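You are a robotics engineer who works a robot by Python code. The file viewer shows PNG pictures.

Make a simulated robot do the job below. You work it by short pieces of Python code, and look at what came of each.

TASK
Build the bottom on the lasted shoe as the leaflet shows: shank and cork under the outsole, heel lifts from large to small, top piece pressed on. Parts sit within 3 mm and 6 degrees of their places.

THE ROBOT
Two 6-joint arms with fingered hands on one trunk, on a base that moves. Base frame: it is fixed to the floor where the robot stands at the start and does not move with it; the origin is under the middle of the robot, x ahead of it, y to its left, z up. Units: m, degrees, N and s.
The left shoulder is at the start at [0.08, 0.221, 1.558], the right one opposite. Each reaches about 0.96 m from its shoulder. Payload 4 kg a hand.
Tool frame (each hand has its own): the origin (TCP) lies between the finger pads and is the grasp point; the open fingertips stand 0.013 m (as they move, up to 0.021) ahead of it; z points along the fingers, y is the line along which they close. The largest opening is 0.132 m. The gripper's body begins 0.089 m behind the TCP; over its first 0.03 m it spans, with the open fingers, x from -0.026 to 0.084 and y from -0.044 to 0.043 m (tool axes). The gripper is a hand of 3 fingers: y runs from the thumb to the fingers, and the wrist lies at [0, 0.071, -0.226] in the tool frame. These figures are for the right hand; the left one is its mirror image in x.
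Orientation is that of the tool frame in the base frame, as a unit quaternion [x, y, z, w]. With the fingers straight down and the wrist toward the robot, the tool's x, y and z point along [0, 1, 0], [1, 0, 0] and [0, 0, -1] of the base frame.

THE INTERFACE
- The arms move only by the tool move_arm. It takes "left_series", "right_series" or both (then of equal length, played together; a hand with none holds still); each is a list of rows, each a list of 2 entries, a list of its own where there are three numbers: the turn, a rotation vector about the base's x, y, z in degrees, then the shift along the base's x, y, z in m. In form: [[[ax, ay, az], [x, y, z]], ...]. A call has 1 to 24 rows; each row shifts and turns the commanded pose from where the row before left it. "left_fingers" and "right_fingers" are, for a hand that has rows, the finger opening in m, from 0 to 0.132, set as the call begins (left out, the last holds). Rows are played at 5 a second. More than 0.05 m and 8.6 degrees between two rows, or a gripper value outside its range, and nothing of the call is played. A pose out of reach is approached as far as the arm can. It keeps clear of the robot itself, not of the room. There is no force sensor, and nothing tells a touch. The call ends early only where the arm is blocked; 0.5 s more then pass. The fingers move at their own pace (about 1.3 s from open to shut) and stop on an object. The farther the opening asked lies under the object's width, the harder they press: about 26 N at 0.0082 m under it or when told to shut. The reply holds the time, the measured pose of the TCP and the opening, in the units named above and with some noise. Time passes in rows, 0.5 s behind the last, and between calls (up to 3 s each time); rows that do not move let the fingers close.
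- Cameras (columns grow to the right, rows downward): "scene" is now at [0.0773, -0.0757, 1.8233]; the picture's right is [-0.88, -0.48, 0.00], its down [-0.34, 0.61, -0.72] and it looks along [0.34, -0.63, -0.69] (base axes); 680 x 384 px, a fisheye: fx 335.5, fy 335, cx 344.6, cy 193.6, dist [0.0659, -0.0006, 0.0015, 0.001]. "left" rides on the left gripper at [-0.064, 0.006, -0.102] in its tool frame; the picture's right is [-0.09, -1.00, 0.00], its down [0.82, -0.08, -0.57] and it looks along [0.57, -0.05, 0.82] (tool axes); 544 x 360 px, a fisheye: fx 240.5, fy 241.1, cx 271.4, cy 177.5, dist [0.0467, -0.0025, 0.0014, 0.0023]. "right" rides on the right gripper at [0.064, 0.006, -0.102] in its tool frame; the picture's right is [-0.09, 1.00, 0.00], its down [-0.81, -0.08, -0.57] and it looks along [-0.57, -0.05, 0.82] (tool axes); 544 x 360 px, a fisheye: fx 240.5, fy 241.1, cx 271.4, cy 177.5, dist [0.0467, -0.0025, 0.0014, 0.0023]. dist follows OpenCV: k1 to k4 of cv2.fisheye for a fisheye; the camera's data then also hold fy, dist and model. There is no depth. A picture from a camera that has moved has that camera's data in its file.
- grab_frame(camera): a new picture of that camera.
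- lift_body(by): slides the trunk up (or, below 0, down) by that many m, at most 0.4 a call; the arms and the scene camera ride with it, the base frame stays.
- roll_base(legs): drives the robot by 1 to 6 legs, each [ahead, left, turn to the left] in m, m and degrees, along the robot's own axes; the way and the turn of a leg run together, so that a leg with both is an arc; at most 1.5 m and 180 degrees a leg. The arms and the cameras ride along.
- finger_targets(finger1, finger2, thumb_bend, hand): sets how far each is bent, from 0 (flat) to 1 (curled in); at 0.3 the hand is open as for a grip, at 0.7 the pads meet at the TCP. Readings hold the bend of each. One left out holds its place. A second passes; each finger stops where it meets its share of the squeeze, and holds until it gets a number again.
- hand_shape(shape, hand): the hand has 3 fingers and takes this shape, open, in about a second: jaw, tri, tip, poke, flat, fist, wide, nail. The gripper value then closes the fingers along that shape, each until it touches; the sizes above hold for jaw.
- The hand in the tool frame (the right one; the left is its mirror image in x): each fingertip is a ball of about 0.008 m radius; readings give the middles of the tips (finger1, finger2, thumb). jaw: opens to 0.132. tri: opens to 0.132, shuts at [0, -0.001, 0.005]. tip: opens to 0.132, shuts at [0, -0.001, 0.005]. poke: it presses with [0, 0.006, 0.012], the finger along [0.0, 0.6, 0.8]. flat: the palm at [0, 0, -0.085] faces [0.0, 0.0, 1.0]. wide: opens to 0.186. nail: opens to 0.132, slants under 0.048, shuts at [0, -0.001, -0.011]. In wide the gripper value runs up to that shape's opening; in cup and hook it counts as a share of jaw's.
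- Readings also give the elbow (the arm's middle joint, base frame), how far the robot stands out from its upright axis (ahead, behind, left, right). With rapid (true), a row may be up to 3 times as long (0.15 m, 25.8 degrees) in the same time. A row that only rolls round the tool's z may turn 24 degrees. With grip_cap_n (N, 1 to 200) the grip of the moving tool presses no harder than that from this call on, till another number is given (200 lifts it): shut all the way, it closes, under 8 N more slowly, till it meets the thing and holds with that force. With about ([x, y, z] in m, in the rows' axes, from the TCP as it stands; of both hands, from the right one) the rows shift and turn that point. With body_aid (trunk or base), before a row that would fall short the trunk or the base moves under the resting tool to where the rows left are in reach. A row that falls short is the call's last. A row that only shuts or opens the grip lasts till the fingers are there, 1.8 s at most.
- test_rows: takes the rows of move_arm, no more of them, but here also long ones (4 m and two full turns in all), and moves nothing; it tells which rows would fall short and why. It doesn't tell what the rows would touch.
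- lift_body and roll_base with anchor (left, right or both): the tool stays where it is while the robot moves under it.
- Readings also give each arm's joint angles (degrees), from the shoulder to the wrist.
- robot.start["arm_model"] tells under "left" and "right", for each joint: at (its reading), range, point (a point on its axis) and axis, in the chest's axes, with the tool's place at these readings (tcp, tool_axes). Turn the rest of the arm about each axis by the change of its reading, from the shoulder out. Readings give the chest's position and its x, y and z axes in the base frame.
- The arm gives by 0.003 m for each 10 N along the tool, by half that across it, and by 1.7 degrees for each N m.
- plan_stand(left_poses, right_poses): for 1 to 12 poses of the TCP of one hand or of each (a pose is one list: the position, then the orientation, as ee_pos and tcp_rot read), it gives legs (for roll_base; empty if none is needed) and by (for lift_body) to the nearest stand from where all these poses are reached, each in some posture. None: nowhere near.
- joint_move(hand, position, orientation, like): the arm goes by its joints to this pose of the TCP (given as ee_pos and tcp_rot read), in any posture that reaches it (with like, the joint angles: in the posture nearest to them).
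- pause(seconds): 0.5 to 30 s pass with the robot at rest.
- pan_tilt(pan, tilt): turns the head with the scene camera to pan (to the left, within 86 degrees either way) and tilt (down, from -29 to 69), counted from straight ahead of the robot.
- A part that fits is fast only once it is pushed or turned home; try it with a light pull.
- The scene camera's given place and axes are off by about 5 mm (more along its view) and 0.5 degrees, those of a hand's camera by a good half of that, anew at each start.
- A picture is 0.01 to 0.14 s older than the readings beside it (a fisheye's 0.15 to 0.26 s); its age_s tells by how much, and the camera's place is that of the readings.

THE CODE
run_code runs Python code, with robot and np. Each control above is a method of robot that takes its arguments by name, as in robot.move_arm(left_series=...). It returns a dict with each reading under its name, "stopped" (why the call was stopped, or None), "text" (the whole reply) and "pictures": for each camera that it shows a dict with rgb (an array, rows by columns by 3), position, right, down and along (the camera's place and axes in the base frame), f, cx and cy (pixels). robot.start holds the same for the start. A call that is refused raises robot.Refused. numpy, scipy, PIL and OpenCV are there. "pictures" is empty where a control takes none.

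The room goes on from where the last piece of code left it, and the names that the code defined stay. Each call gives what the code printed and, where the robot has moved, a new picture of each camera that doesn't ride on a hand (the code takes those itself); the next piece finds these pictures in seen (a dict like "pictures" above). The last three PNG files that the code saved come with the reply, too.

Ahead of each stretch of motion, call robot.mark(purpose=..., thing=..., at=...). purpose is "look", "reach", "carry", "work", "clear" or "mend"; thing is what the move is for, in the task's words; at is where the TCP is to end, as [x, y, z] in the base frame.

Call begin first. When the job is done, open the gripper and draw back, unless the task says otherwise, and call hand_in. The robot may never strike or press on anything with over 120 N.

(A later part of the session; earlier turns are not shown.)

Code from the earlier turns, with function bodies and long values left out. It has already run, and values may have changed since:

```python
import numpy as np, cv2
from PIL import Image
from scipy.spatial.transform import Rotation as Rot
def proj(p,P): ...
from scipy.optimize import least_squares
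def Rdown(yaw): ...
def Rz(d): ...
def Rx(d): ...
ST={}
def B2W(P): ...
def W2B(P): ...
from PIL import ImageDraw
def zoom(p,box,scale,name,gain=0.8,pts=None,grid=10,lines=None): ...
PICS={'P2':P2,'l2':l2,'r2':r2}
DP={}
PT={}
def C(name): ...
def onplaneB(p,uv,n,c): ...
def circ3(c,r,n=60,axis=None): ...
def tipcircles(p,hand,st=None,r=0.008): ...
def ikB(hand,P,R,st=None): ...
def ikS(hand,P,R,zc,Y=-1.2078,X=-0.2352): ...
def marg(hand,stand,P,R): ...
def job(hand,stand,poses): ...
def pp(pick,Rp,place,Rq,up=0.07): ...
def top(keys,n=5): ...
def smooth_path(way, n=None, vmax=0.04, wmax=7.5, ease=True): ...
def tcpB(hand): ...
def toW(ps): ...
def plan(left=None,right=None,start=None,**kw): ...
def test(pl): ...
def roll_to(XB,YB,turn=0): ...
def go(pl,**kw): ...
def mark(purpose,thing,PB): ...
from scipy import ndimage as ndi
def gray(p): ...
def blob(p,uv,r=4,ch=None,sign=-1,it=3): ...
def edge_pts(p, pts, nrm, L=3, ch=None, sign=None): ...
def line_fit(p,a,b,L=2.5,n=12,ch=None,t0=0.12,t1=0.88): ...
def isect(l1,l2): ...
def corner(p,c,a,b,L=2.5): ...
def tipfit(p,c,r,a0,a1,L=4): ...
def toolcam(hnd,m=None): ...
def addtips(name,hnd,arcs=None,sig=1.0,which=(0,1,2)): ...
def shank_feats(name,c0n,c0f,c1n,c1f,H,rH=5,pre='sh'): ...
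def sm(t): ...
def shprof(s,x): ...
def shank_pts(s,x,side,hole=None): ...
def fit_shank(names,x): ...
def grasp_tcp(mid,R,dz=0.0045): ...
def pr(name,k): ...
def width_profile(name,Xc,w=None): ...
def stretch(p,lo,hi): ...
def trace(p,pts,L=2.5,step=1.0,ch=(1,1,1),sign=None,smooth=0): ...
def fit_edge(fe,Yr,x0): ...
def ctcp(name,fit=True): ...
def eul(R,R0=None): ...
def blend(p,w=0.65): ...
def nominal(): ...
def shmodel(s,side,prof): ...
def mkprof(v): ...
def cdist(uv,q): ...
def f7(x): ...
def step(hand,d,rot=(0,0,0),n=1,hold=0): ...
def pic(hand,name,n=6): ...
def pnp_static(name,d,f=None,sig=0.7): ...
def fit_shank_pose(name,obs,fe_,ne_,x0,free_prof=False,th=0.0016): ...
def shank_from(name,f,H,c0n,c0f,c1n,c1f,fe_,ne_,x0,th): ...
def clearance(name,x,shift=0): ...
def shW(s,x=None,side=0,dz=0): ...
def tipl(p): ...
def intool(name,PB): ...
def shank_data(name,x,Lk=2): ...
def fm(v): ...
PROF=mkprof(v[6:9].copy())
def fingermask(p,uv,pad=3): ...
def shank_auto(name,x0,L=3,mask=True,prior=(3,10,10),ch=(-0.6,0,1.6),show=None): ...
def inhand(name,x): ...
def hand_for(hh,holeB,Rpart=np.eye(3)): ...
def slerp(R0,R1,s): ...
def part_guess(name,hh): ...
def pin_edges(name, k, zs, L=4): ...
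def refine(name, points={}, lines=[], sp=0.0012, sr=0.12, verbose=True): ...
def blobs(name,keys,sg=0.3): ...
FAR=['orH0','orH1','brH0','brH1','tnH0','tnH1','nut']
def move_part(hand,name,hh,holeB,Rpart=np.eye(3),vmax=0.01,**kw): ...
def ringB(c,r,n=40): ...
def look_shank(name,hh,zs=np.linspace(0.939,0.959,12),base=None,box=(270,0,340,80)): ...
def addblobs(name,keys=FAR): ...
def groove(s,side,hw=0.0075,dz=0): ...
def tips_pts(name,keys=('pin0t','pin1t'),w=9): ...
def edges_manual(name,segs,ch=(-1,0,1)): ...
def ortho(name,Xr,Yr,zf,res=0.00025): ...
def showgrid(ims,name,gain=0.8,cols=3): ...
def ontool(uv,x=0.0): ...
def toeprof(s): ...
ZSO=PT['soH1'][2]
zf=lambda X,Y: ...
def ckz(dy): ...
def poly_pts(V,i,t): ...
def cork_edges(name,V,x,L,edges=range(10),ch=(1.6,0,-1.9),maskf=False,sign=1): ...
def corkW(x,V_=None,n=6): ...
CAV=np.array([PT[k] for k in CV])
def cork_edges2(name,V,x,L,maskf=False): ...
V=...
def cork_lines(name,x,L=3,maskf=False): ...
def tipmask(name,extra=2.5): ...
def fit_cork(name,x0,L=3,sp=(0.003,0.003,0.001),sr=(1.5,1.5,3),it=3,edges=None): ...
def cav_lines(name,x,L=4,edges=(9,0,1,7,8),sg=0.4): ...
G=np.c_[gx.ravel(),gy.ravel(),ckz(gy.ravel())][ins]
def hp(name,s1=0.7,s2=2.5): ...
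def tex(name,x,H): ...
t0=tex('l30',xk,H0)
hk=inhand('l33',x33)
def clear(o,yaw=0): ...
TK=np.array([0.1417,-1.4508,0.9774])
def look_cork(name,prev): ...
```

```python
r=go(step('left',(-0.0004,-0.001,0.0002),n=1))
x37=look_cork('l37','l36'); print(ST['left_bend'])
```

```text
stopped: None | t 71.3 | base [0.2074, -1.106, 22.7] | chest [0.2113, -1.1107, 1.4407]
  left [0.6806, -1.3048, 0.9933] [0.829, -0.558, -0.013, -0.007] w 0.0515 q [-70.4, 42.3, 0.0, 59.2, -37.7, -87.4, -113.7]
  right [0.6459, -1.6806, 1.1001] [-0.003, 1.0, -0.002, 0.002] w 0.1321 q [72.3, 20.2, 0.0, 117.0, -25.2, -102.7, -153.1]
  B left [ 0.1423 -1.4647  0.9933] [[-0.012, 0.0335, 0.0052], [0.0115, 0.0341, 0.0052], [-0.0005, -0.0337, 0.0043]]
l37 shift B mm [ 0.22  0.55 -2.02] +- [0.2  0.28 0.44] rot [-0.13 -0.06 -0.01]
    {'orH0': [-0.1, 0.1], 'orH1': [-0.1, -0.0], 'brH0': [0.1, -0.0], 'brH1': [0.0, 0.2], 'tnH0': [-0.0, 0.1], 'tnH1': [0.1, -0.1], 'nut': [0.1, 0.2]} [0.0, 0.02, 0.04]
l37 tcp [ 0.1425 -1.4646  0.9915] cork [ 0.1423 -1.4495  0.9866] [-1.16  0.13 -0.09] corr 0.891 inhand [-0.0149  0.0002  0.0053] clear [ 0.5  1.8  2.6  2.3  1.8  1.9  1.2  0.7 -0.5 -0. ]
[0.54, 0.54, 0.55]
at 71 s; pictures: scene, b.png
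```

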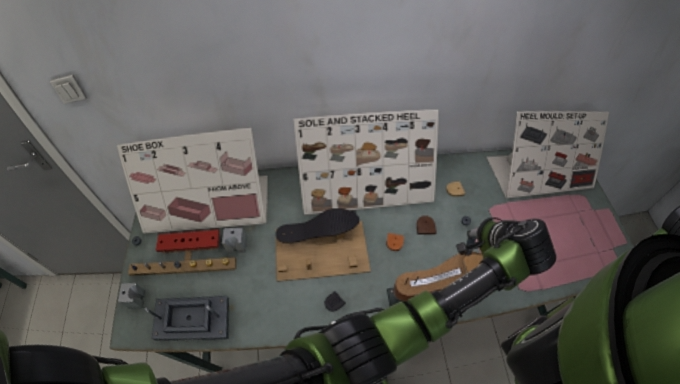

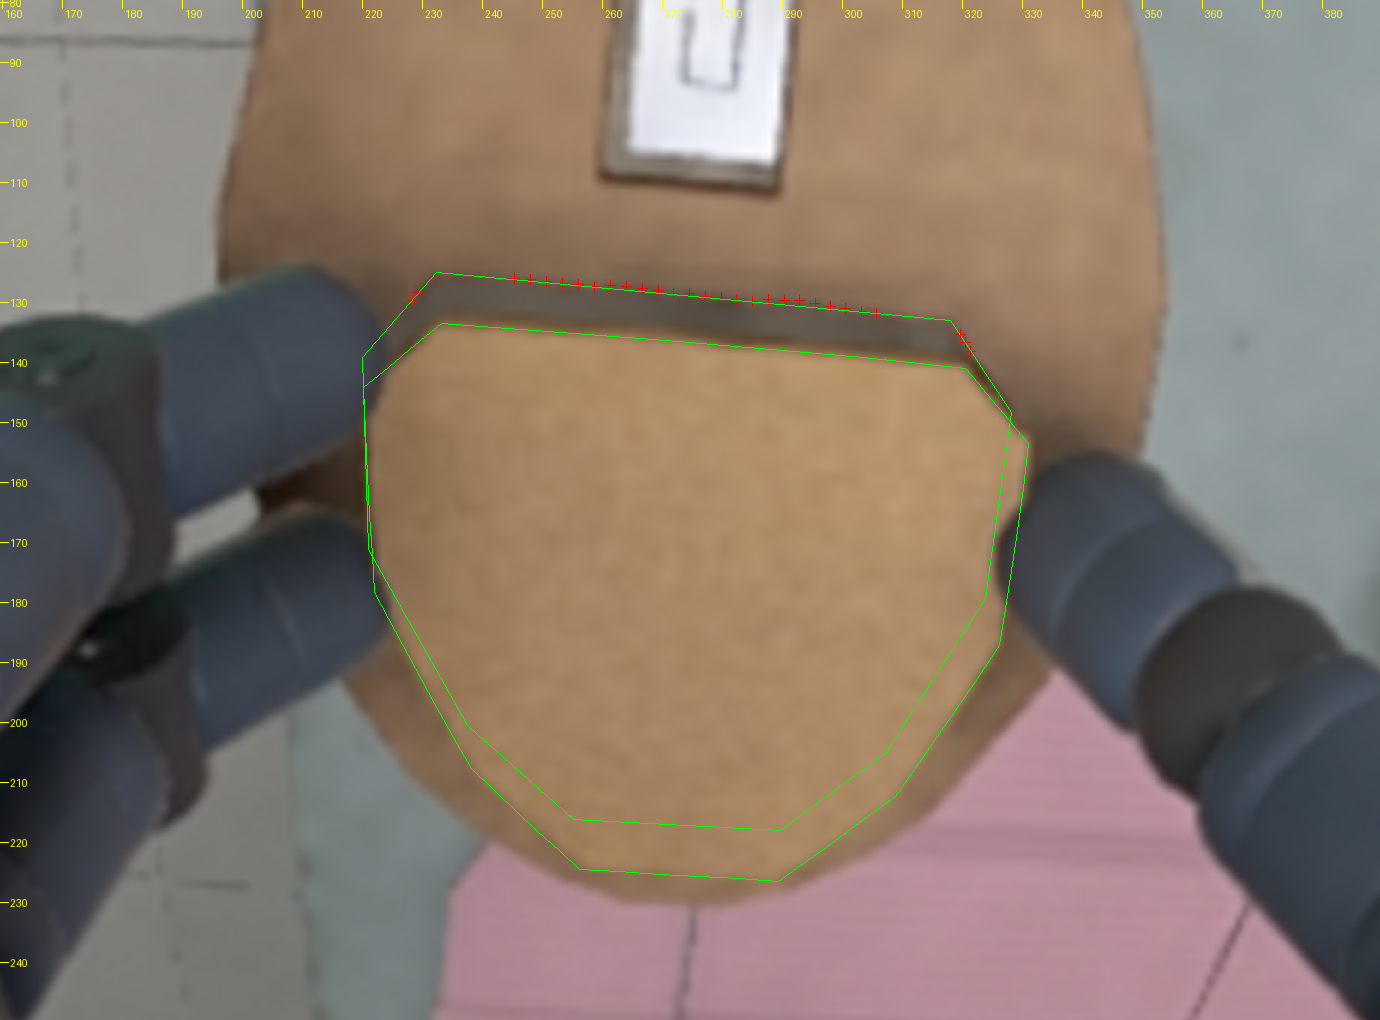

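```python
r=go(step('left',(-0.0001,-0.0003,0.0011),n=1))
x38=look_cork('l38','l37'); print(ST['left_bend'])
```

```text
stopped: None | t 71.7 | base [0.2073, -1.106, 22.7] | chest [0.2118, -1.1109, 1.4406]
  left [0.682, -1.3052, 0.9922] [0.829, -0.558, -0.013, -0.008] w 0.0515 q [-70.5, 42.3, 0.0, 59.3, -37.7, -87.5, -113.7]
  right [0.6464, -1.6809, 1.0996] [-0.003, 1.0, -0.002, 0.002] w 0.1321 q [72.3, 20.2, 0.0, 116.9, -25.2, -102.7, -153.1]
  B left [ 0.1434 -1.4656  0.9922] [[-0.012, 0.0335, 0.0052], [0.0115, 0.0341, 0.0052], [-0.0005, -0.0337, 0.0043]]
l38 shift B mm [-0.09  0.57 -1.34] +- [0.18 0.26 0.42] rot [-0.11  0.01 -0.02]
    {'orH0': [-0.0, 0.0], 'orH1': [-0.1, -0.0], 'brH0': [0.0, 0.1], 'brH1': [-0.1, 0.1], 'tnH0': [-0.1, 0.2], 'tnH1': [0.1, -0.2], 'nut': [0.2, 0.0]} [-0.01, -0.02, -0.03]
l38 tcp [ 0.1428 -1.4653  0.9915] cork [ 0.1425 -1.4502  0.9865] [-1.28  0.12 -0.11] corr 0.886 inhand [-0.0149  0.0002  0.0054] clear [ 1.   2.1  2.5  2.   1.1  1.4  0.8  0.5 -0.1  0.7]
[0.54, 0.54, 0.55]
at 72 s; pictures: scene, b.png
```

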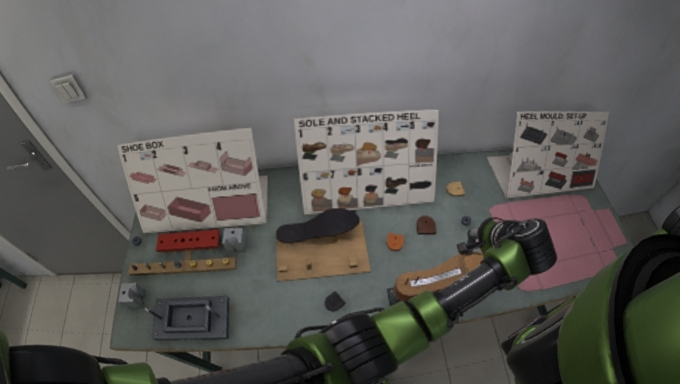

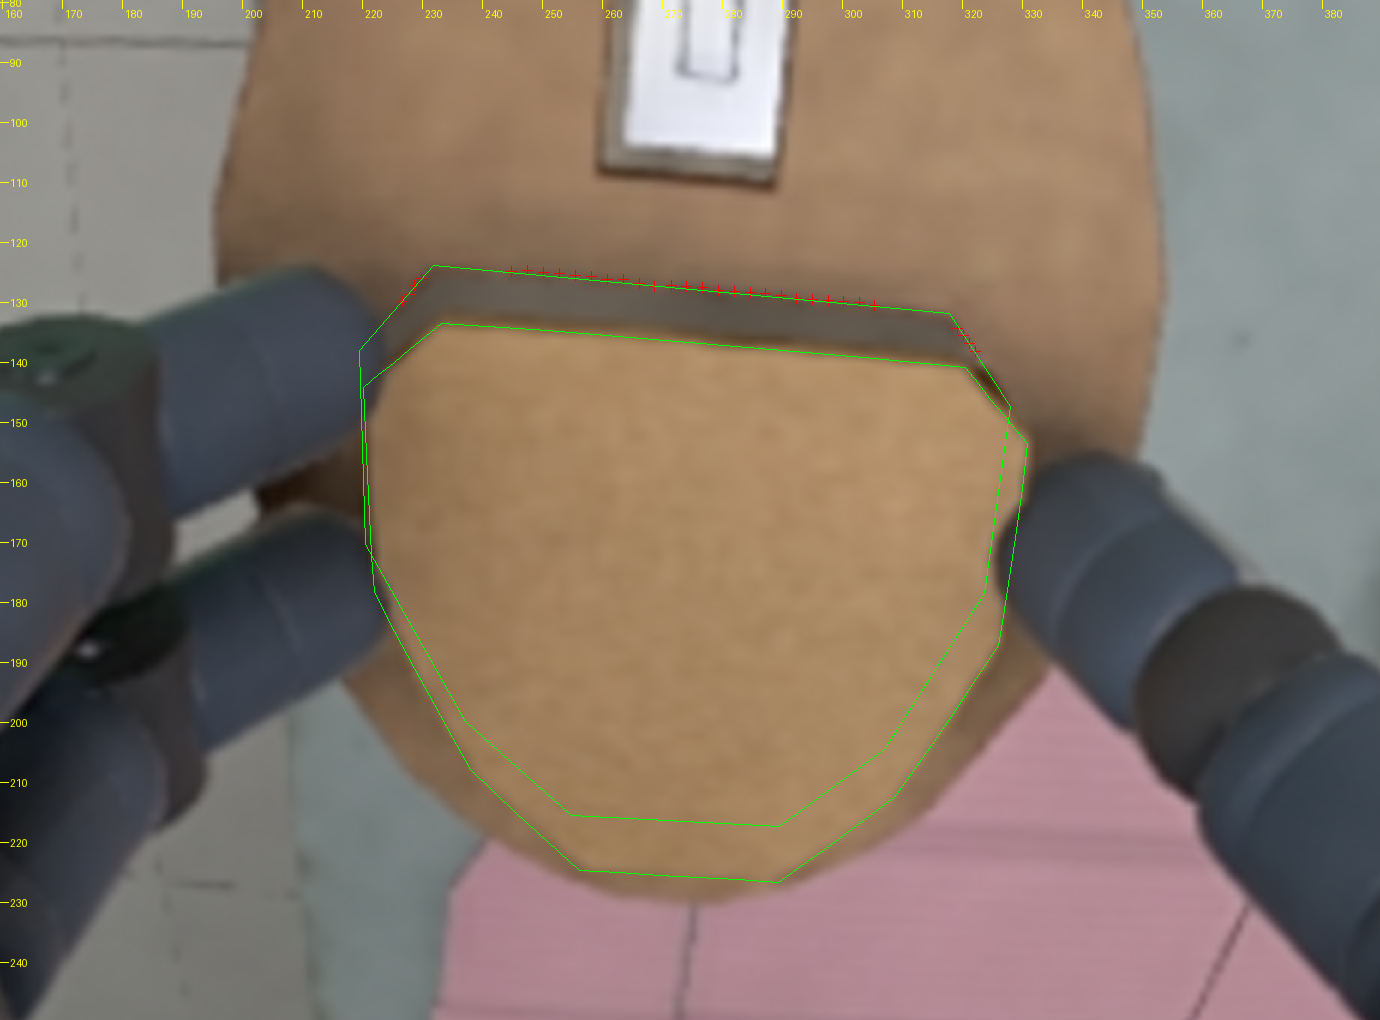

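```python
r=go(step('left',(-0.0009,-0.0004,0.0003),n=1))
x39=look_cork('l39','l38'); print(ST['left_bend'])
```

```text
stopped: None | t 72.1 | base [0.2074, -1.106, 22.7] | chest [0.212, -1.1114, 1.4391]
  left [0.6802, -1.3059, 0.9926] [0.83, -0.558, -0.013, -0.008] w 0.0515 q [-70.5, 42.2, 0.0, 59.4, -37.8, -87.6, -113.7]
  right [0.6463, -1.6809, 1.0999] [-0.003, 1.0, -0.002, 0.002] w 0.1321 q [72.4, 20.2, 0.0, 117.0, -25.2, -102.8, -153.2]
  B left [ 0.1415 -1.4656  0.9926] [[-0.012, 0.0335, 0.0052], [0.0115, 0.0341, 0.0052], [-0.0005, -0.0337, 0.0043]]
l39 shift B mm [ 1.12  0.9  -0.48] +- [0.2  0.3  0.47] rot [-0.21  0.02 -0.07]
    {'orH0': [-0.0, 0.1], 'orH1': [-0.0, 0.2], 'brH0': [0.0, 0.2], 'brH1': [-0.1, 0.2], 'tnH0': [-0.1, 0.0], 'tnH1': [0.1, -0.3], 'nut': [0.1, -0.2]} [0.0, -0.11, -0.15]
l39 tcp [ 0.1423 -1.465   0.9922] cork [ 0.1421 -1.45    0.9871] [-1.45  0.13 -0.02] corr 0.885 inhand [-0.0149  0.0002  0.0055] clear [0.6 1.6 2.3 1.9 1.4 1.8 1.3 0.9 0.  0.4]
[0.54, 0.54, 0.55]
at 72 s; pictures: scene, b.png
```

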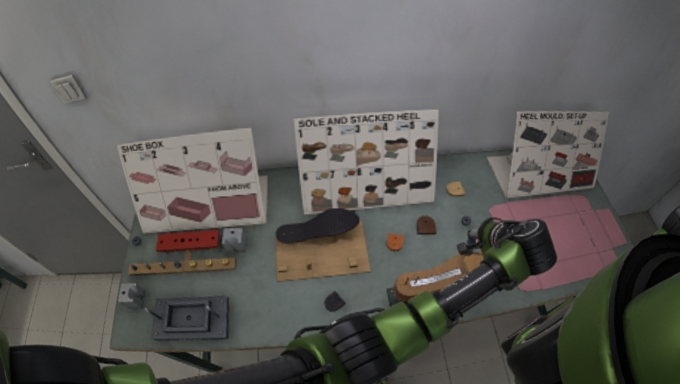

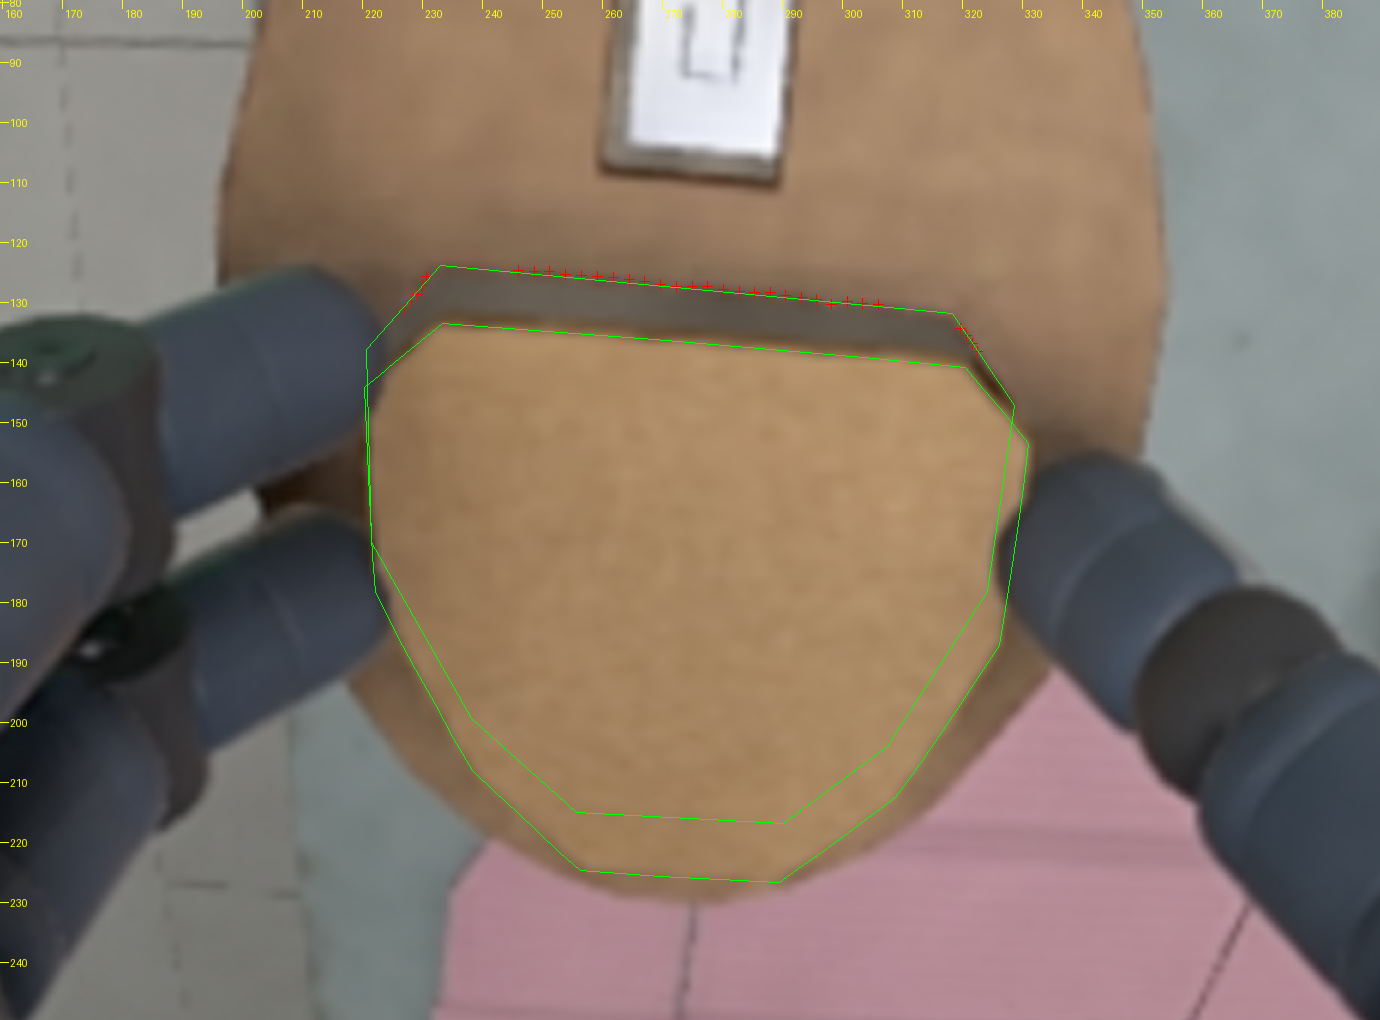

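```python
mark('clear','cork',(0.142,-1.465,0.992))
pl=step('left',(-0.0003,-0.0005,0),n=1,hold=1)
r=go(pl,left_fingers=0.061)
p=pic('left','l40',8); DP['l40']=DP['l39'].copy()
zoom(p,(160,80,390,250),6,'b.png')
```

```text
stopped: None | t 73.3 | base [0.2074, -1.106, 22.7] | chest [0.2121, -1.1116, 1.4392]
  left [0.6804, -1.3063, 0.9932] [0.829, -0.558, -0.013, -0.008] w 0.0603 q [-70.7, 42.4, 0.0, 59.2, -37.8, -87.6, -113.5]
  right [0.6463, -1.6809, 1.0999] [-0.003, 1.0, -0.002, 0.002] w 0.1321 q [72.3, 20.2, 0.0, 117.0, -25.2, -102.8, -153.2]
  B left [ 0.1415 -1.4661  0.9932] [[-0.0117, 0.039, 0.0049], [0.0124, 0.038, 0.0051], [-0.0008, -0.0395, 0.0036]]
at 73 s; pictures: scene, b.png
```

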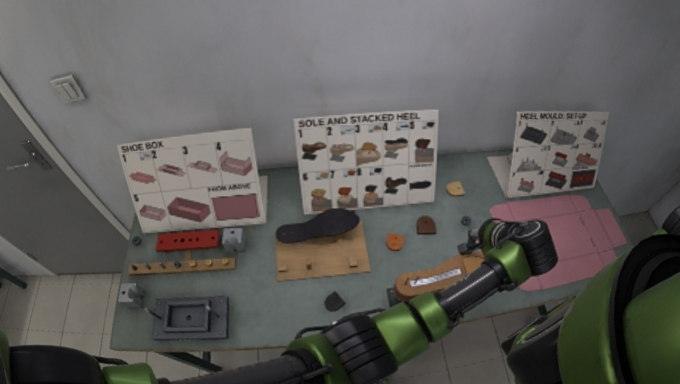

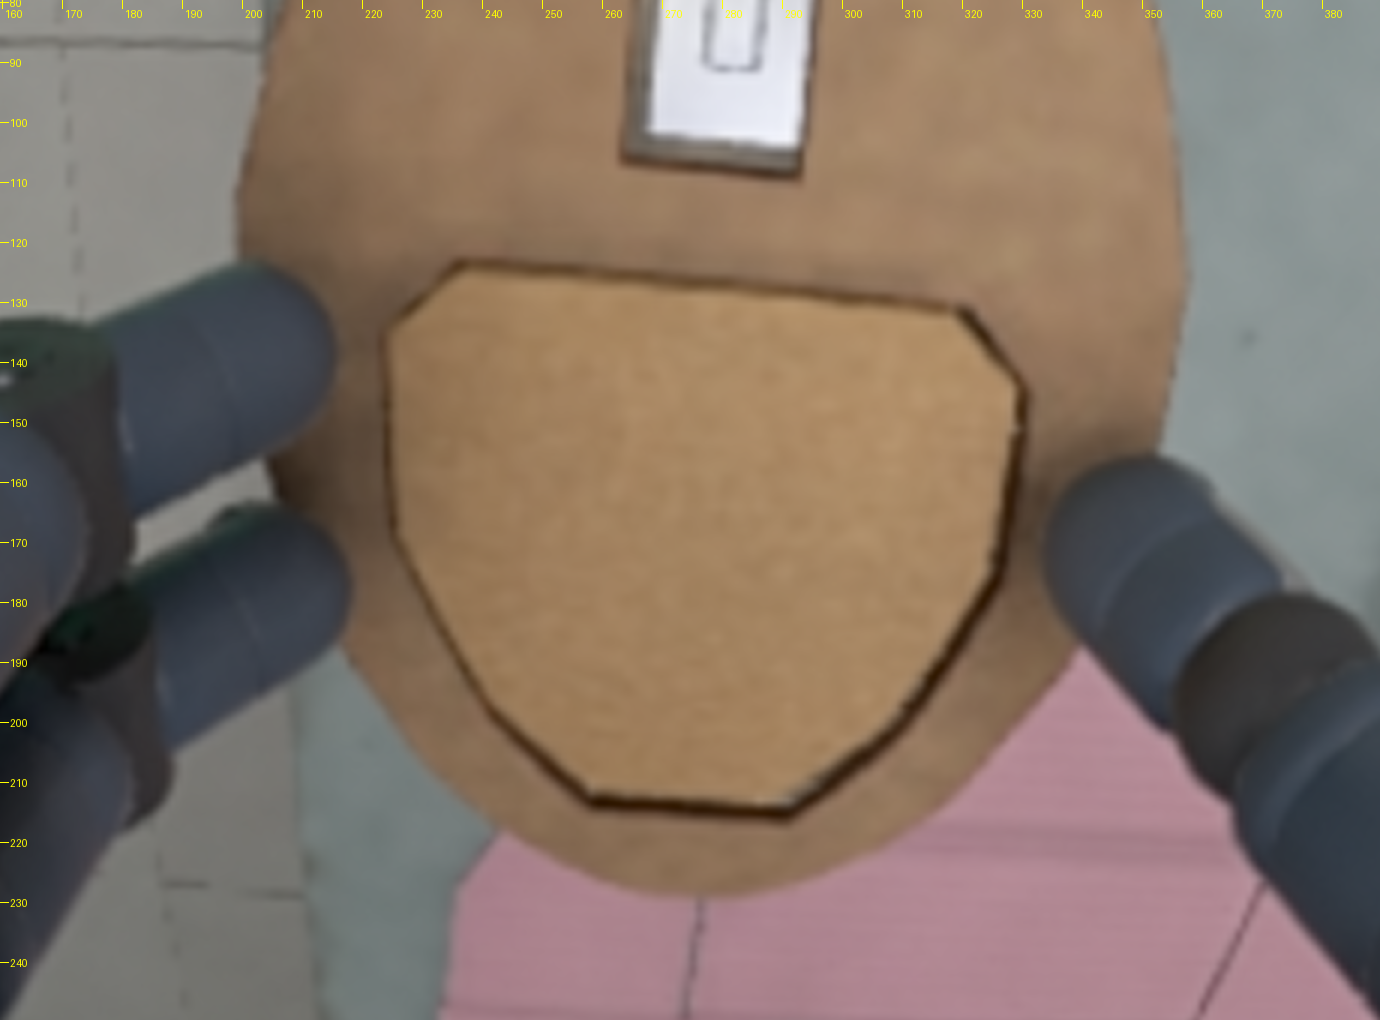

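```python
name='l40'; pts=blobs(name,FAR); refine(name,pts,verbose=False)
# groove front edge + outer rim of the cavity
def cav_lines2(name,L=2.5):
    p=PICS[name]; c=C(name); out=[]; cen=proj(c,B2W(CAV.mean(0)))[0]
    for i in range(10):
        a,b=CAV[i],CAV[(i+1)%10]; e=proj(c,B2W(np.array([a,b]))); m=int(np.clip(np.linalg.norm(e[1]-e[0])/2,3,24)); t=np.linspace(0.15,0.85,m)[:,None]
        A=a+(b-a)*t; uv=proj(c,B2W(A)); d=(e[1]-e[0])/np.linalg.norm(e[1]-e[0]); n=np.array([-d[1],d[0]]); n*=np.sign((cen-uv[0])@n)
        q,st=edge_pts(p,uv,n,L,ch=(1.0,0,0),sign=-1); g=st>2.5
        if g.sum(): out.append((A[g],q[g],np.tile(n,(g.sum(),1)),0.6))
    return out
for L_ in(5,3): Ls=cav_lines2(name,L_); refine(name,pts,Ls,sp=0.002)
H=ndi.spline_filter(hp(name)); best_=None
for dx in(-0.001,0,0.001):
  for dy in(-0.001,0,0.001):
    x0=np.r_[TK+[dx,dy,0],0,0,0]
    s=least_squares(lambda x:np.r_[(tex(name,x,H)-t0)/t0.std()/3,(x[3:5])/np.radians(3.0)],x0,x_scale=0.001,loss='soft_l1')
    if best_ is None or s.cost<best_.cost: best_=s
x=best_.x; print(x[:3].round(4),np.degrees(x[3:]).round(2),np.corrcoef(tex(name,x,H),t0)[0,1].round(3),clear(x[:2],np.degrees(x[5])).round(1))
Wc=np.array([poly_pts(V,i,np.array([0.]))[0] for i in range(10)])@Rot.from_rotvec(x[3:6]).as_matrix().T+x[:3]; print(((Wc[:,2]-CAV[:,2])*1000).round(1))
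zoom(p,(160,80,390,250),6,'b.png',lines=[proj(C(name),B2W(corkW(x))),proj(C(name),B2W(np.vstack([CAV,CAV[:1]])))])
```

```text
l40 shift B mm [ 0.06 -0.27 -1.73] +- [0.13 0.15 0.16] rot [-0.02 -0.02  0.02]
    {'orH0': [0.0, -0.1], 'orH1': [-0.1, -0.1], 'brH0': [-0.1, 0.0], 'brH1': [-0.1, 0.2], 'tnH0': [0.0, 0.1], 'tnH1': [-0.0, 0.1], 'nut': [0.1, 0.1]} [0.16, -0.05, -0.08, 0.11, 0.21, -0.29, -0.04, 0.05, 0.06, -0.01]
l40 shift B mm [ 0.06 -0.27 -1.72] +- [0.12 0.15 0.16] rot [-0.02 -0.02  0.02]
    {'orH0': [0.0, -0.1], 'orH1': [-0.1, -0.1], 'brH0': [-0.1, 0.0], 'brH1': [-0.1, 0.2], 'tnH0': [0.0, 0.1], 'tnH1': [-0.0, 0.1], 'nut': [0.1, 0.1]} [0.19, -0.07, -0.08, 0.11, 0.2, -0.28, -0.05, 0.04, 0.08, -0.02]
[ 0.1413 -1.4498  0.9796] [ 2.86  0.5  -0.43] 0.841 [-0.3  0.8  1.4  1.1  1.5  2.8  2.2  1.7  0.6  0.4]
[ 2.4  2.   1.9  0.2 -1.2 -1.6 -0.   0.8  1.5  2.9]
at 73 s; pictures: b.png
```

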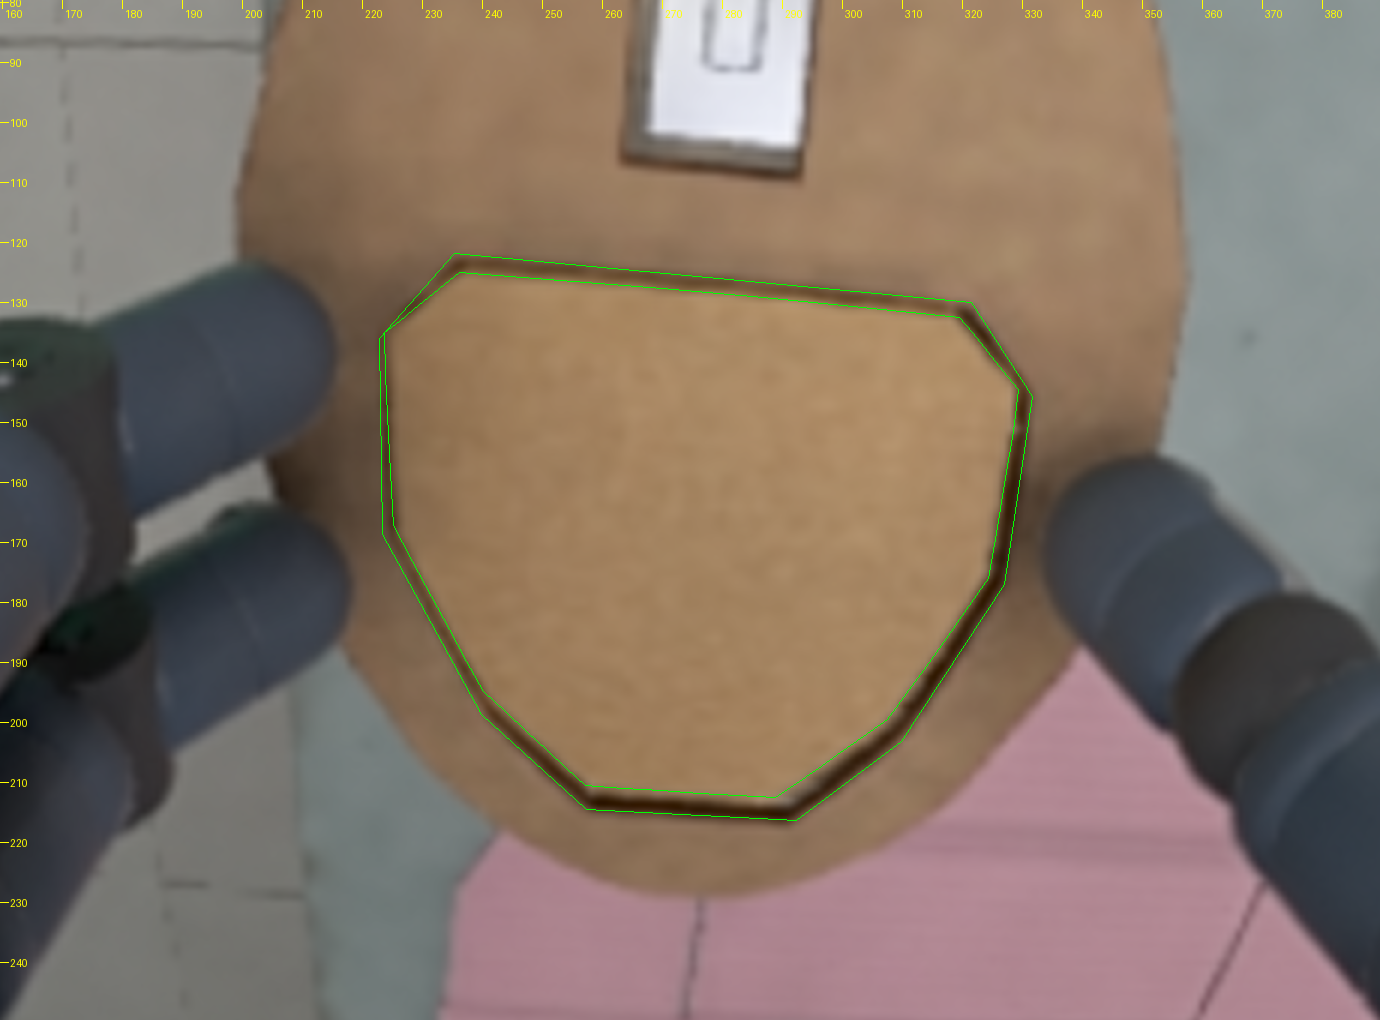

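```python
mark('work','cork',(0.142,-1.47,0.989))
def rowsB(ds): return [[[0,0,0],B2W(np.array(d)/1000).tolist()] for d in ds]
r=go({'left_series':rowsB([(0,-0.5,4),(0,-0.5,0.5),(0,0,0),(0,0,-1.5),(0,0,-3),(0,-0.3,-2),(0.3,-1.2,-0.3),(0.3,-1.2,-0.3)])},left_fingers=0.03)
def look_cork2(name,prev,x0):
    p=pic('left',name,8); DP[name]=DP[prev].copy(); pts=blobs(name,FAR); refine(name,pts,verbose=False)
    tm=tipmask(name,3)
    for L_ in(5,3):
        Ls=[]
        for k,(A,q,n,sg) in enumerate(cav_lines2(name,L_)):
            if k in(0,3,4,5,8,9): g=tm(q); Ls.append((A[g],q[g],n[g],sg)) if g.sum() else 0
        refine(name,pts,Ls,sp=0.002,verbose=L_==3)
    return p
p=look_cork2('l41','l40',x); print(ctcp('l41')[0])
zoom(p,(160,80,390,250),6,'b.png')
```

```text
stopped: None | t 75.4 | base [0.2073, -1.106, 22.7] | chest [0.2119, -1.1116, 1.4391]
  left [0.6817, -1.3099, 0.9911] [0.83, -0.558, -0.013, -0.009] w 0.0304 q [-70.7, 43.3, 0.0, 57.3, -37.9, -86.9, -112.9]
  right [0.6453, -1.6804, 1.0994] [-0.003, 1.0, -0.001, 0.002] w 0.1321 q [72.3, 20.2, 0.0, 116.9, -25.2, -102.7, -153.1]
  B left [ 0.1414 -1.4699  0.9911] [[-0.0115, 0.0227, 0.0053], [0.0121, 0.0232, 0.0045], [0.0005, -0.0245, 0.0032]]
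l41 shift B mm [-0.62  0.64  0.04] +- [0.2  0.37 0.41] rot [ 0.01  0.09 -0.06]
    {'orH1': [-0.0, 0.0], 'brH0': [0.1, -0.1], 'brH1': [0.1, 0.1], 'tnH0': [-0.1, -0.0], 'tnH1': [-0.2, 0.0], 'nut': [0.1, -0.2]} [-0.24, -0.01, -0.06, 0.02]
[ 0.141  -1.4696  0.9915]
at 75 s; pictures: scene, b.png
```

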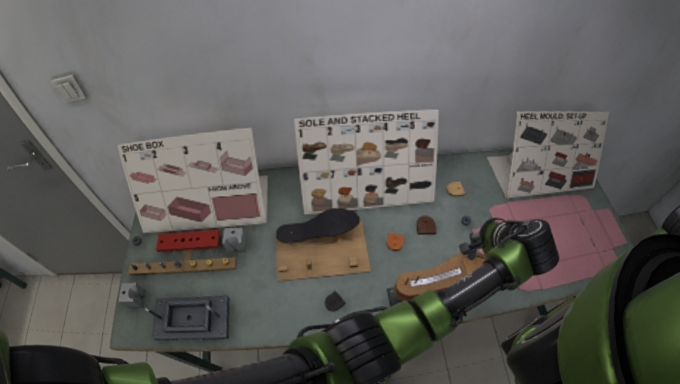

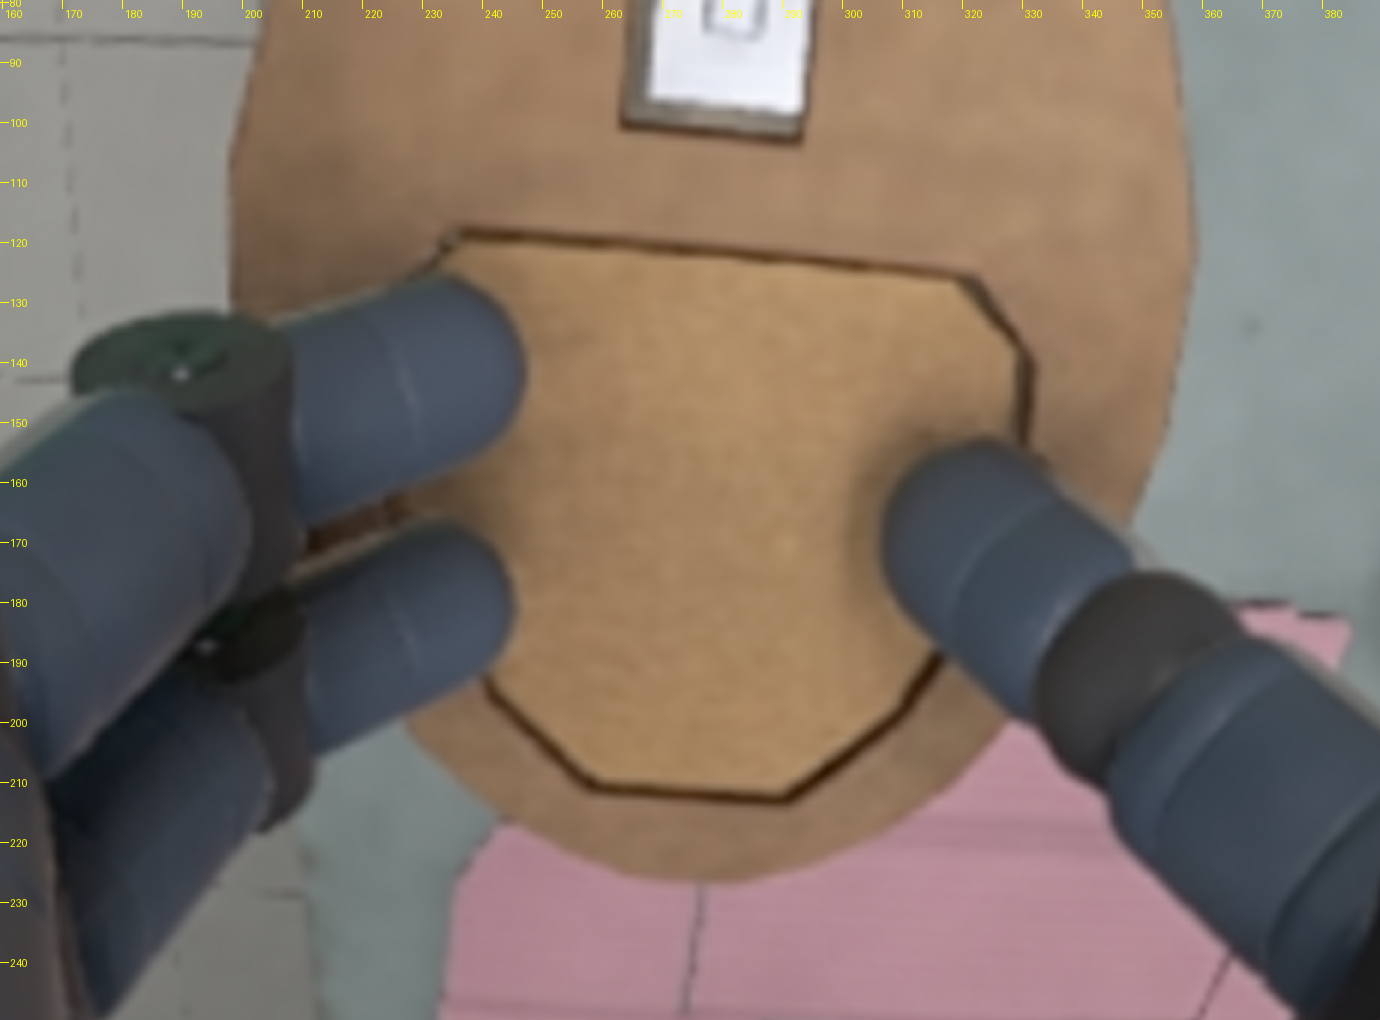

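```python
def fit_tex(name,x0,mask=True):
    H=ndi.spline_filter(hp(name)); best_=None
    uv=proj(C(name),B2W(G+x0[:3])); rgb=ndi.minimum_filter(np.asarray(PICS[name]['rgb'],float)[...,0]-np.asarray(PICS[name]['rgb'],float)[...,2],15)
    ok=ndi.map_coordinates(rgb,[uv[:,1],uv[:,0]],order=1)>25
    for dx in(-0.001,0,0.001):
      for dy in(-0.001,0,0.001):
        s=least_squares(lambda x:np.r_[((tex(name,x,H)-t0)/t0.std()/3)[ok],(x[3:5])/np.radians(3.0)],x0+[dx,dy,0,0,0,0],x_scale=0.001,loss='soft_l1')
        if best_ is None or s.cost<best_.cost: best_=s
    x=best_.x; sd=np.sqrt(np.diag(np.linalg.inv(best_.jac.T@best_.jac)))
    print(name,x[:3].round(4),np.degrees(x[3:]).round(2),'sd',(sd[:3]*1000).round(2),np.degrees(sd[3:]).round(2),ok.mean().round(2),np.corrcoef(tex(name,x,H)[ok],t0[ok])[0,1].round(3),clear(x[:2],np.degrees(x[5])).round(1))
    Wc=np.array([poly_pts(V,i,np.array([0.]))[0] for i in range(10)])@Rot.from_rotvec(x[3:6]).as_matrix().T+x[:3]; print('  above rim mm',((Wc[:,2]-CAV[:,2])*1000).round(1)); return x
x40=fit_tex('l40',np.r_[TK,0,0,0]); x41=fit_tex('l41',np.r_[TK,0,0,0])
```

```text
l40 [ 0.1413 -1.4498  0.9796] [ 2.86  0.5  -0.43] sd [0.05 0.11 0.23] [0.13 0.18 0.08] 1.0 0.841 [-0.3  0.8  1.4  1.1  1.5  2.8  2.2  1.7  0.6  0.4]
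  above rim mm [ 2.4  2.   1.9  0.2 -1.2 -1.6 -0.   0.8  1.5  2.9]
l41 [ 0.1411 -1.451   0.9763] [-0.51  0.63  0.39] sd [0.06 0.18 0.41] [0.23 0.28 0.09] 0.69 0.78 [0.5 0.6 1.2 0.8 0.6 1.8 1.9 1.8 1.2 1.2]
  above rim mm [-0.9 -0.9  0.2 -0.2 -0.8 -1.3 -0.6 -1.  -1.5 -0.4]
at 75 s; pictures: none, as the robot has not moved
```

```python
print(ZSO,PT['soH0'],PT['soH1'],PT['pin0t'],PT['pin1t'],PT['pin0b'],PT['pin1b'])
for k in PICS:
    p=PICS[k]; 
    if p['cam']!='scene':
        c=C(k); uv=proj(c,B2W(np.array([[0.374,-1.08,0.835],[0.374,-1.014,0.826]]))); print(k,W2B(c['position']).round(3),uv.round(0).tolist())
```

```text
0.8259500557240149 [ 0.3748 -1.0134  0.8259] [ 0.3746 -1.0374  0.8259] [ 0.1389 -1.3088  0.9797] [ 0.1389 -1.3328  0.9797] [ 0.1389 -1.3088  0.9376] [ 0.1389 -1.3328  0.9345]
l2 [ 0.199 -0.906  1.209] [[194.0, 99.0], [224.0, 77.0]]
r2 [ 0.146 -1.647  1.223] [[457.0, 179.0], [468.0, 183.0]]
l3 [ 0.212 -0.803  1.21 ] [[149.0, 123.0], [174.0, 102.0]]
r3 [ 0.16  -1.544  1.222] [[438.0, 163.0], [452.0, 169.0]]
l4 [ 0.265 -0.918  0.998] [[369.0, 151.0], [393.0, 93.0]]
l5 [ 0.262 -0.945  0.922] [[404.0, 197.0], [452.0, 127.0]]
l6 [ 0.261 -0.95   0.896] [[420.0, 214.0], [480.0, 145.0]]
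l7 [ 0.261 -0.95   0.896] [[420.0, 214.0], [481.0, 145.0]]
l8 [ 0.26  -0.954  0.889] [[414.0, 224.0], [480.0, 157.0]]
l9 [ 0.261 -0.953  0.889] [[412.0, 223.0], [478.0, 156.0]]
l10 [ 0.263 -0.954  0.89 ] [[410.0, 221.0], [476.0, 153.0]]
l11 [ 0.262 -0.955  0.891] [[413.0, 221.0], [479.0, 153.0]]
l12 [ 0.267 -0.936  0.93 ] [[410.0, 179.0], [449.0, 109.0]]
l13 [ 0.267 -0.953  0.889] [[436.0, 218.0], [498.0, 142.0]]
l14 [ 0.266 -0.954  0.89 ] [[436.0, 216.0], [497.0, 140.0]]
l15 [ 0.266 -0.952  0.911] [[427.0, 190.0], [478.0, 112.0]]
l16 [ 0.167 -1.233  1.088] [[524.0, -170.0], [551.0, -243.0]]
l17 [ 0.121 -1.289  1.075] [[607.0, -185.0], [639.0, -260.0]]
l18 [ 0.122 -1.292  1.055] [[637.0, -192.0], [673.0, -275.0]]
l19 [ 0.121 -1.29   1.054] [[637.0, -190.0], [674.0, -274.0]]
l20 [ 0.122 -1.29   1.052] [[638.0, -190.0], [676.0, -274.0]]
l21 [ 0.122 -1.289  1.032] [[664.0, -191.0], [706.0, -281.0]]
l22 [ 0.12  -1.289  1.014] [[696.0, -190.0], [747.0, -287.0]]
l23 [ 0.119 -1.288  1.007] [[703.0, -185.0], [755.0, -282.0]]
l24 [ 0.12  -1.287  1.007] [[700.0, -184.0], [753.0, -281.0]]
l25 [ 0.118 -1.286  1.008] [[732.0, -184.0], [789.0, -288.0]]
l26 [ 0.113 -1.286  1.008] [[736.0, -179.0], [793.0, -282.0]]
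l27 [ 0.14  -1.3    1.107] [[537.0, -159.0], [548.0, -215.0]]
l28 [ 0.263 -1.14   0.988] [[447.0, -7.0], [447.0, -87.0]]
l29 [ 0.263 -1.14   0.988] [[447.0, -7.0], [447.0, -87.0]]
l30 [ 0.263 -1.134  0.93 ] [[517.0, -14.0], [517.0, -127.0]]
l31 [ 0.264 -1.135  0.927] [[524.0, -17.0], [524.0, -133.0]]
l32 [ 0.263 -1.133  0.944] [[498.0, -11.0], [499.0, -116.0]]
l33 [ 0.133 -1.409  1.102] [[497.0, -149.0], [494.0, -185.0]]
l34 [ 0.132 -1.407  1.094] [[500.0, -156.0], [497.0, -193.0]]
l35 [ 0.132 -1.405  1.092] [[502.0, -157.0], [498.0, -194.0]]
l36 [ 0.134 -1.403  1.092] [[501.0, -157.0], [498.0, -194.0]]
l37 [ 0.134 -1.403  1.091] [[502.0, -158.0], [499.0, -195.0]]
l38 [ 0.134 -1.404  1.091] [[501.0, -158.0], [498.0, -196.0]]
l39 [ 0.134 -1.403  1.092] [[502.0, -158.0], [498.0, -195.0]]
l40 [ 0.132 -1.405  1.091] [[502.0, -158.0], [499.0, -195.0]]
l41 [ 0.132 -1.408  1.092] [[502.0, -160.0], [499.0, -196.0]]
at 75 s; pictures: none, as the robot has not moved
```

```python
xs=np.arange(-0.06,0.06,0.00025); ss=np.arange(-0.06,0.215,0.00025)
def unroll(name,org,R=np.eye(3),zf=toeprof):
    X,S=np.meshgrid(xs,ss); P=np.c_[X.ravel(),-S.ravel(),zf(S.ravel())]@R.T+org
    uv=proj(C(name),B2W(P)).reshape(len(ss),len(xs),2).astype(np.float32)
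    a=cv2.remap(np.asarray(PICS[name]['rgb'],np.float32),uv[...,0],uv[...,1],cv2.INTER_CUBIC)
    a=(255*np.clip(a/255,0,1)**0.6).astype(np.uint8); im=Image.fromarray(a); d=ImageDraw.Draw(im)
    for s_ in np.arange(-0.05,0.21,0.01): y=(s_-ss[0])/0.00025; d.line([(0,y),(10,y)],fill='yellow'); d.text((12,y-5),str(round(s_*1000)),fill='yellow')
    for x_ in np.arange(-0.05,0.051,0.01): u=(x_-xs[0])/0.00025; d.line([(u,0),(u,10)],fill='yellow'); d.text((u,12),str(round(x_*1000)),fill='yellow')
    d.text((200,30),name,fill='red'); return im
ims=[unroll('l4',PT['soH1']),unroll('l29',PT['soH1']),unroll('l27',np.r_[PT['pin1t'][:2],0.938])]
o=Image.new('RGB',(sum(i.width for i in ims),ims[0].height)); [o.paste(i,(k*i.width,0)) for k,i in enumerate(ims)]; o.save('a.png')
```

```text
at 75 s; pictures: a.png
```

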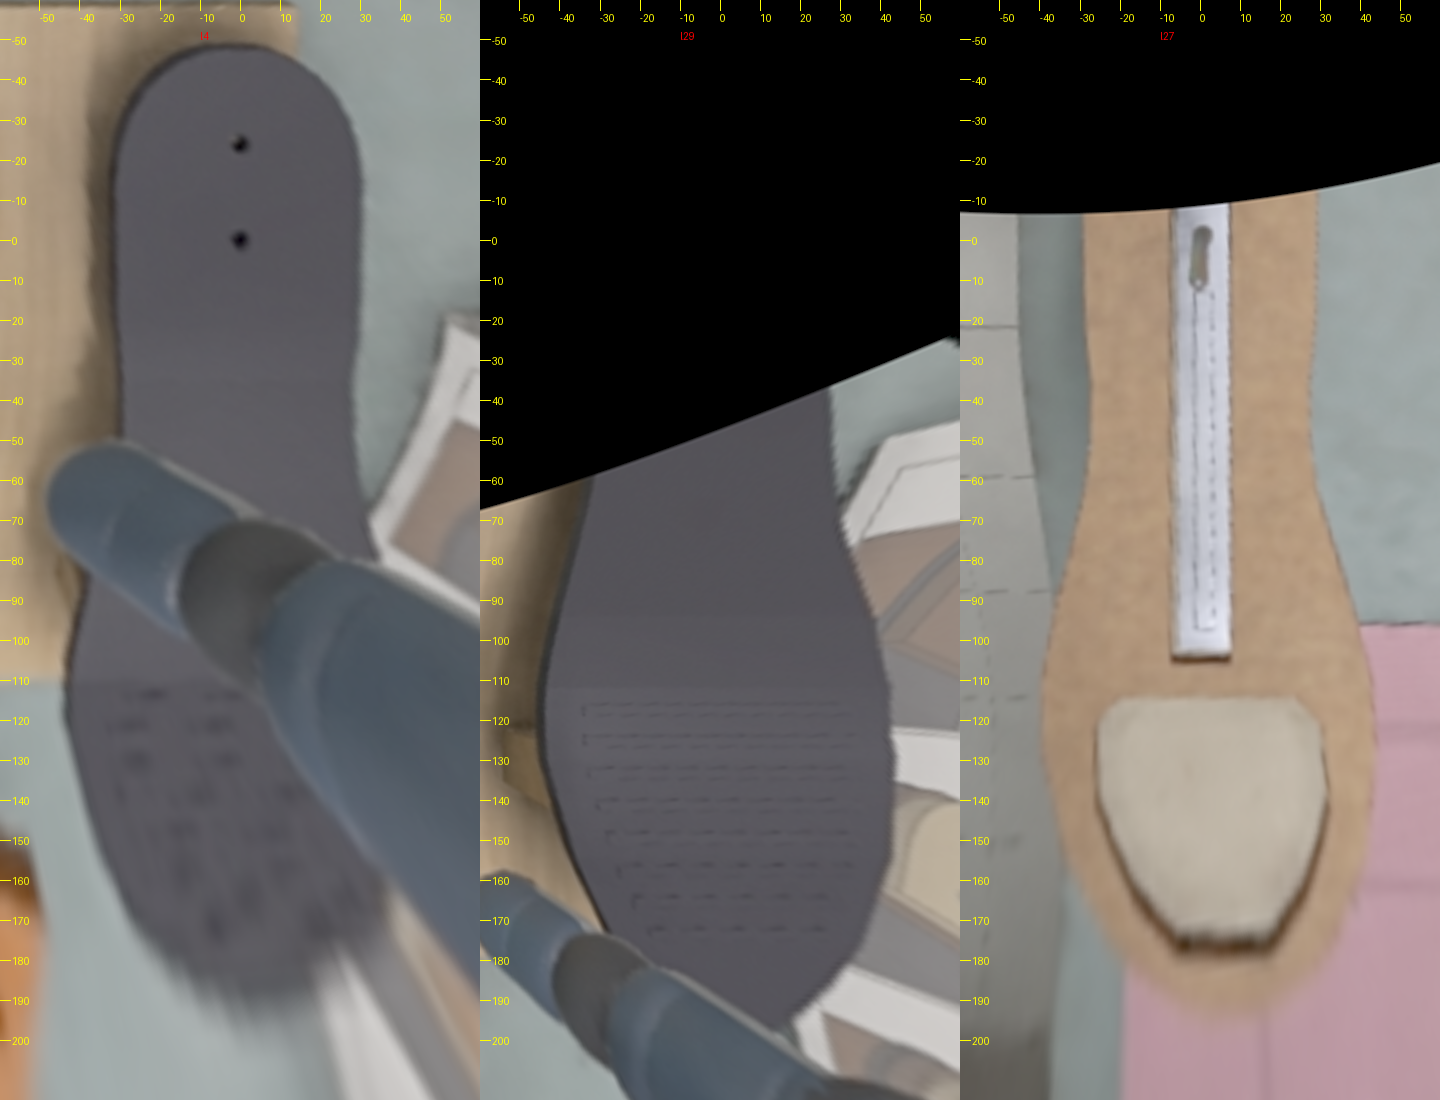

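```python
SG=0.047
lean=np.degrees(np.arctan((PROF(SG+0.011)-PROF(SG-0.011))/0.022)); print(lean,PROF(SG))
Rs=Rx(-lean)@Rdown(180)
mid=np.array([0,-SG,(PROF(SG+0.011)+PROF(SG-0.011))/4+PROF(SG)/2-0.0025])
Gs=PT['soH1']+mid+[-0.0005,0,0]-Rs@np.array([0,0,0.005]); print(Gs)
Pp=np.r_[PT['pin1t'][:2],0.9425]+(Gs-PT['soH1']); print(Pp)
for P_ in(Gs,Gs-Rs[:,2]*0.06,Gs+[0,0,0.15],Pp,Pp+[0,0,0.06]): print(ikB('left',P_,Rs))
P0,R0=tcpB('left')
hov=Gs-Rs[:,2]*0.045
way=[(P0+[0,0.002,0.03],R0),((0.20,-1.36,1.035),slerp(R0,Rs,0.3)),((0.33,-1.13,0.97),slerp(R0,Rs,0.85)),(hov,Rs)]
pl=plan(left=way,vmax=0.042); test(pl)
print(hov)
```

```text
24.409574347650615 0.008433417386712529
[ 0.3741 -1.0823  0.8366]
[ 0.1384 -1.3777  0.9532]
([-13.0, 13.0, 0.0, 77.0, 14.0, -45.0, -164.0], np.float64(8.2))
([-10.0, 12.0, 0.0, 87.0, 14.0, -55.0, -165.0], np.float64(7.3))
([-13.0, 15.0, 0.0, 99.0, 10.0, -69.0, -158.0], np.float64(14.1))
([-62.0, 12.0, 0.0, 97.0, -26.0, -71.0, -109.0], np.float64(44.0))
([-62.0, 15.0, 0.0, 104.0, -25.0, -79.0, -114.0], np.float64(35.5))
left rows 16 max [3.171 0.048] min margin 7.5 end q [ -11.   12.    0.   85.   14.  -52. -164.]
every row is in reach
left fingertips at the last pose, as now bent (base frame): [[0.721, -0.847, 0.868], [0.729, -0.867, 0.878], [0.768, -0.839, 0.874]]
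[ 0.3741 -1.0637  0.8776]
at 75 s; pictures: scene
```

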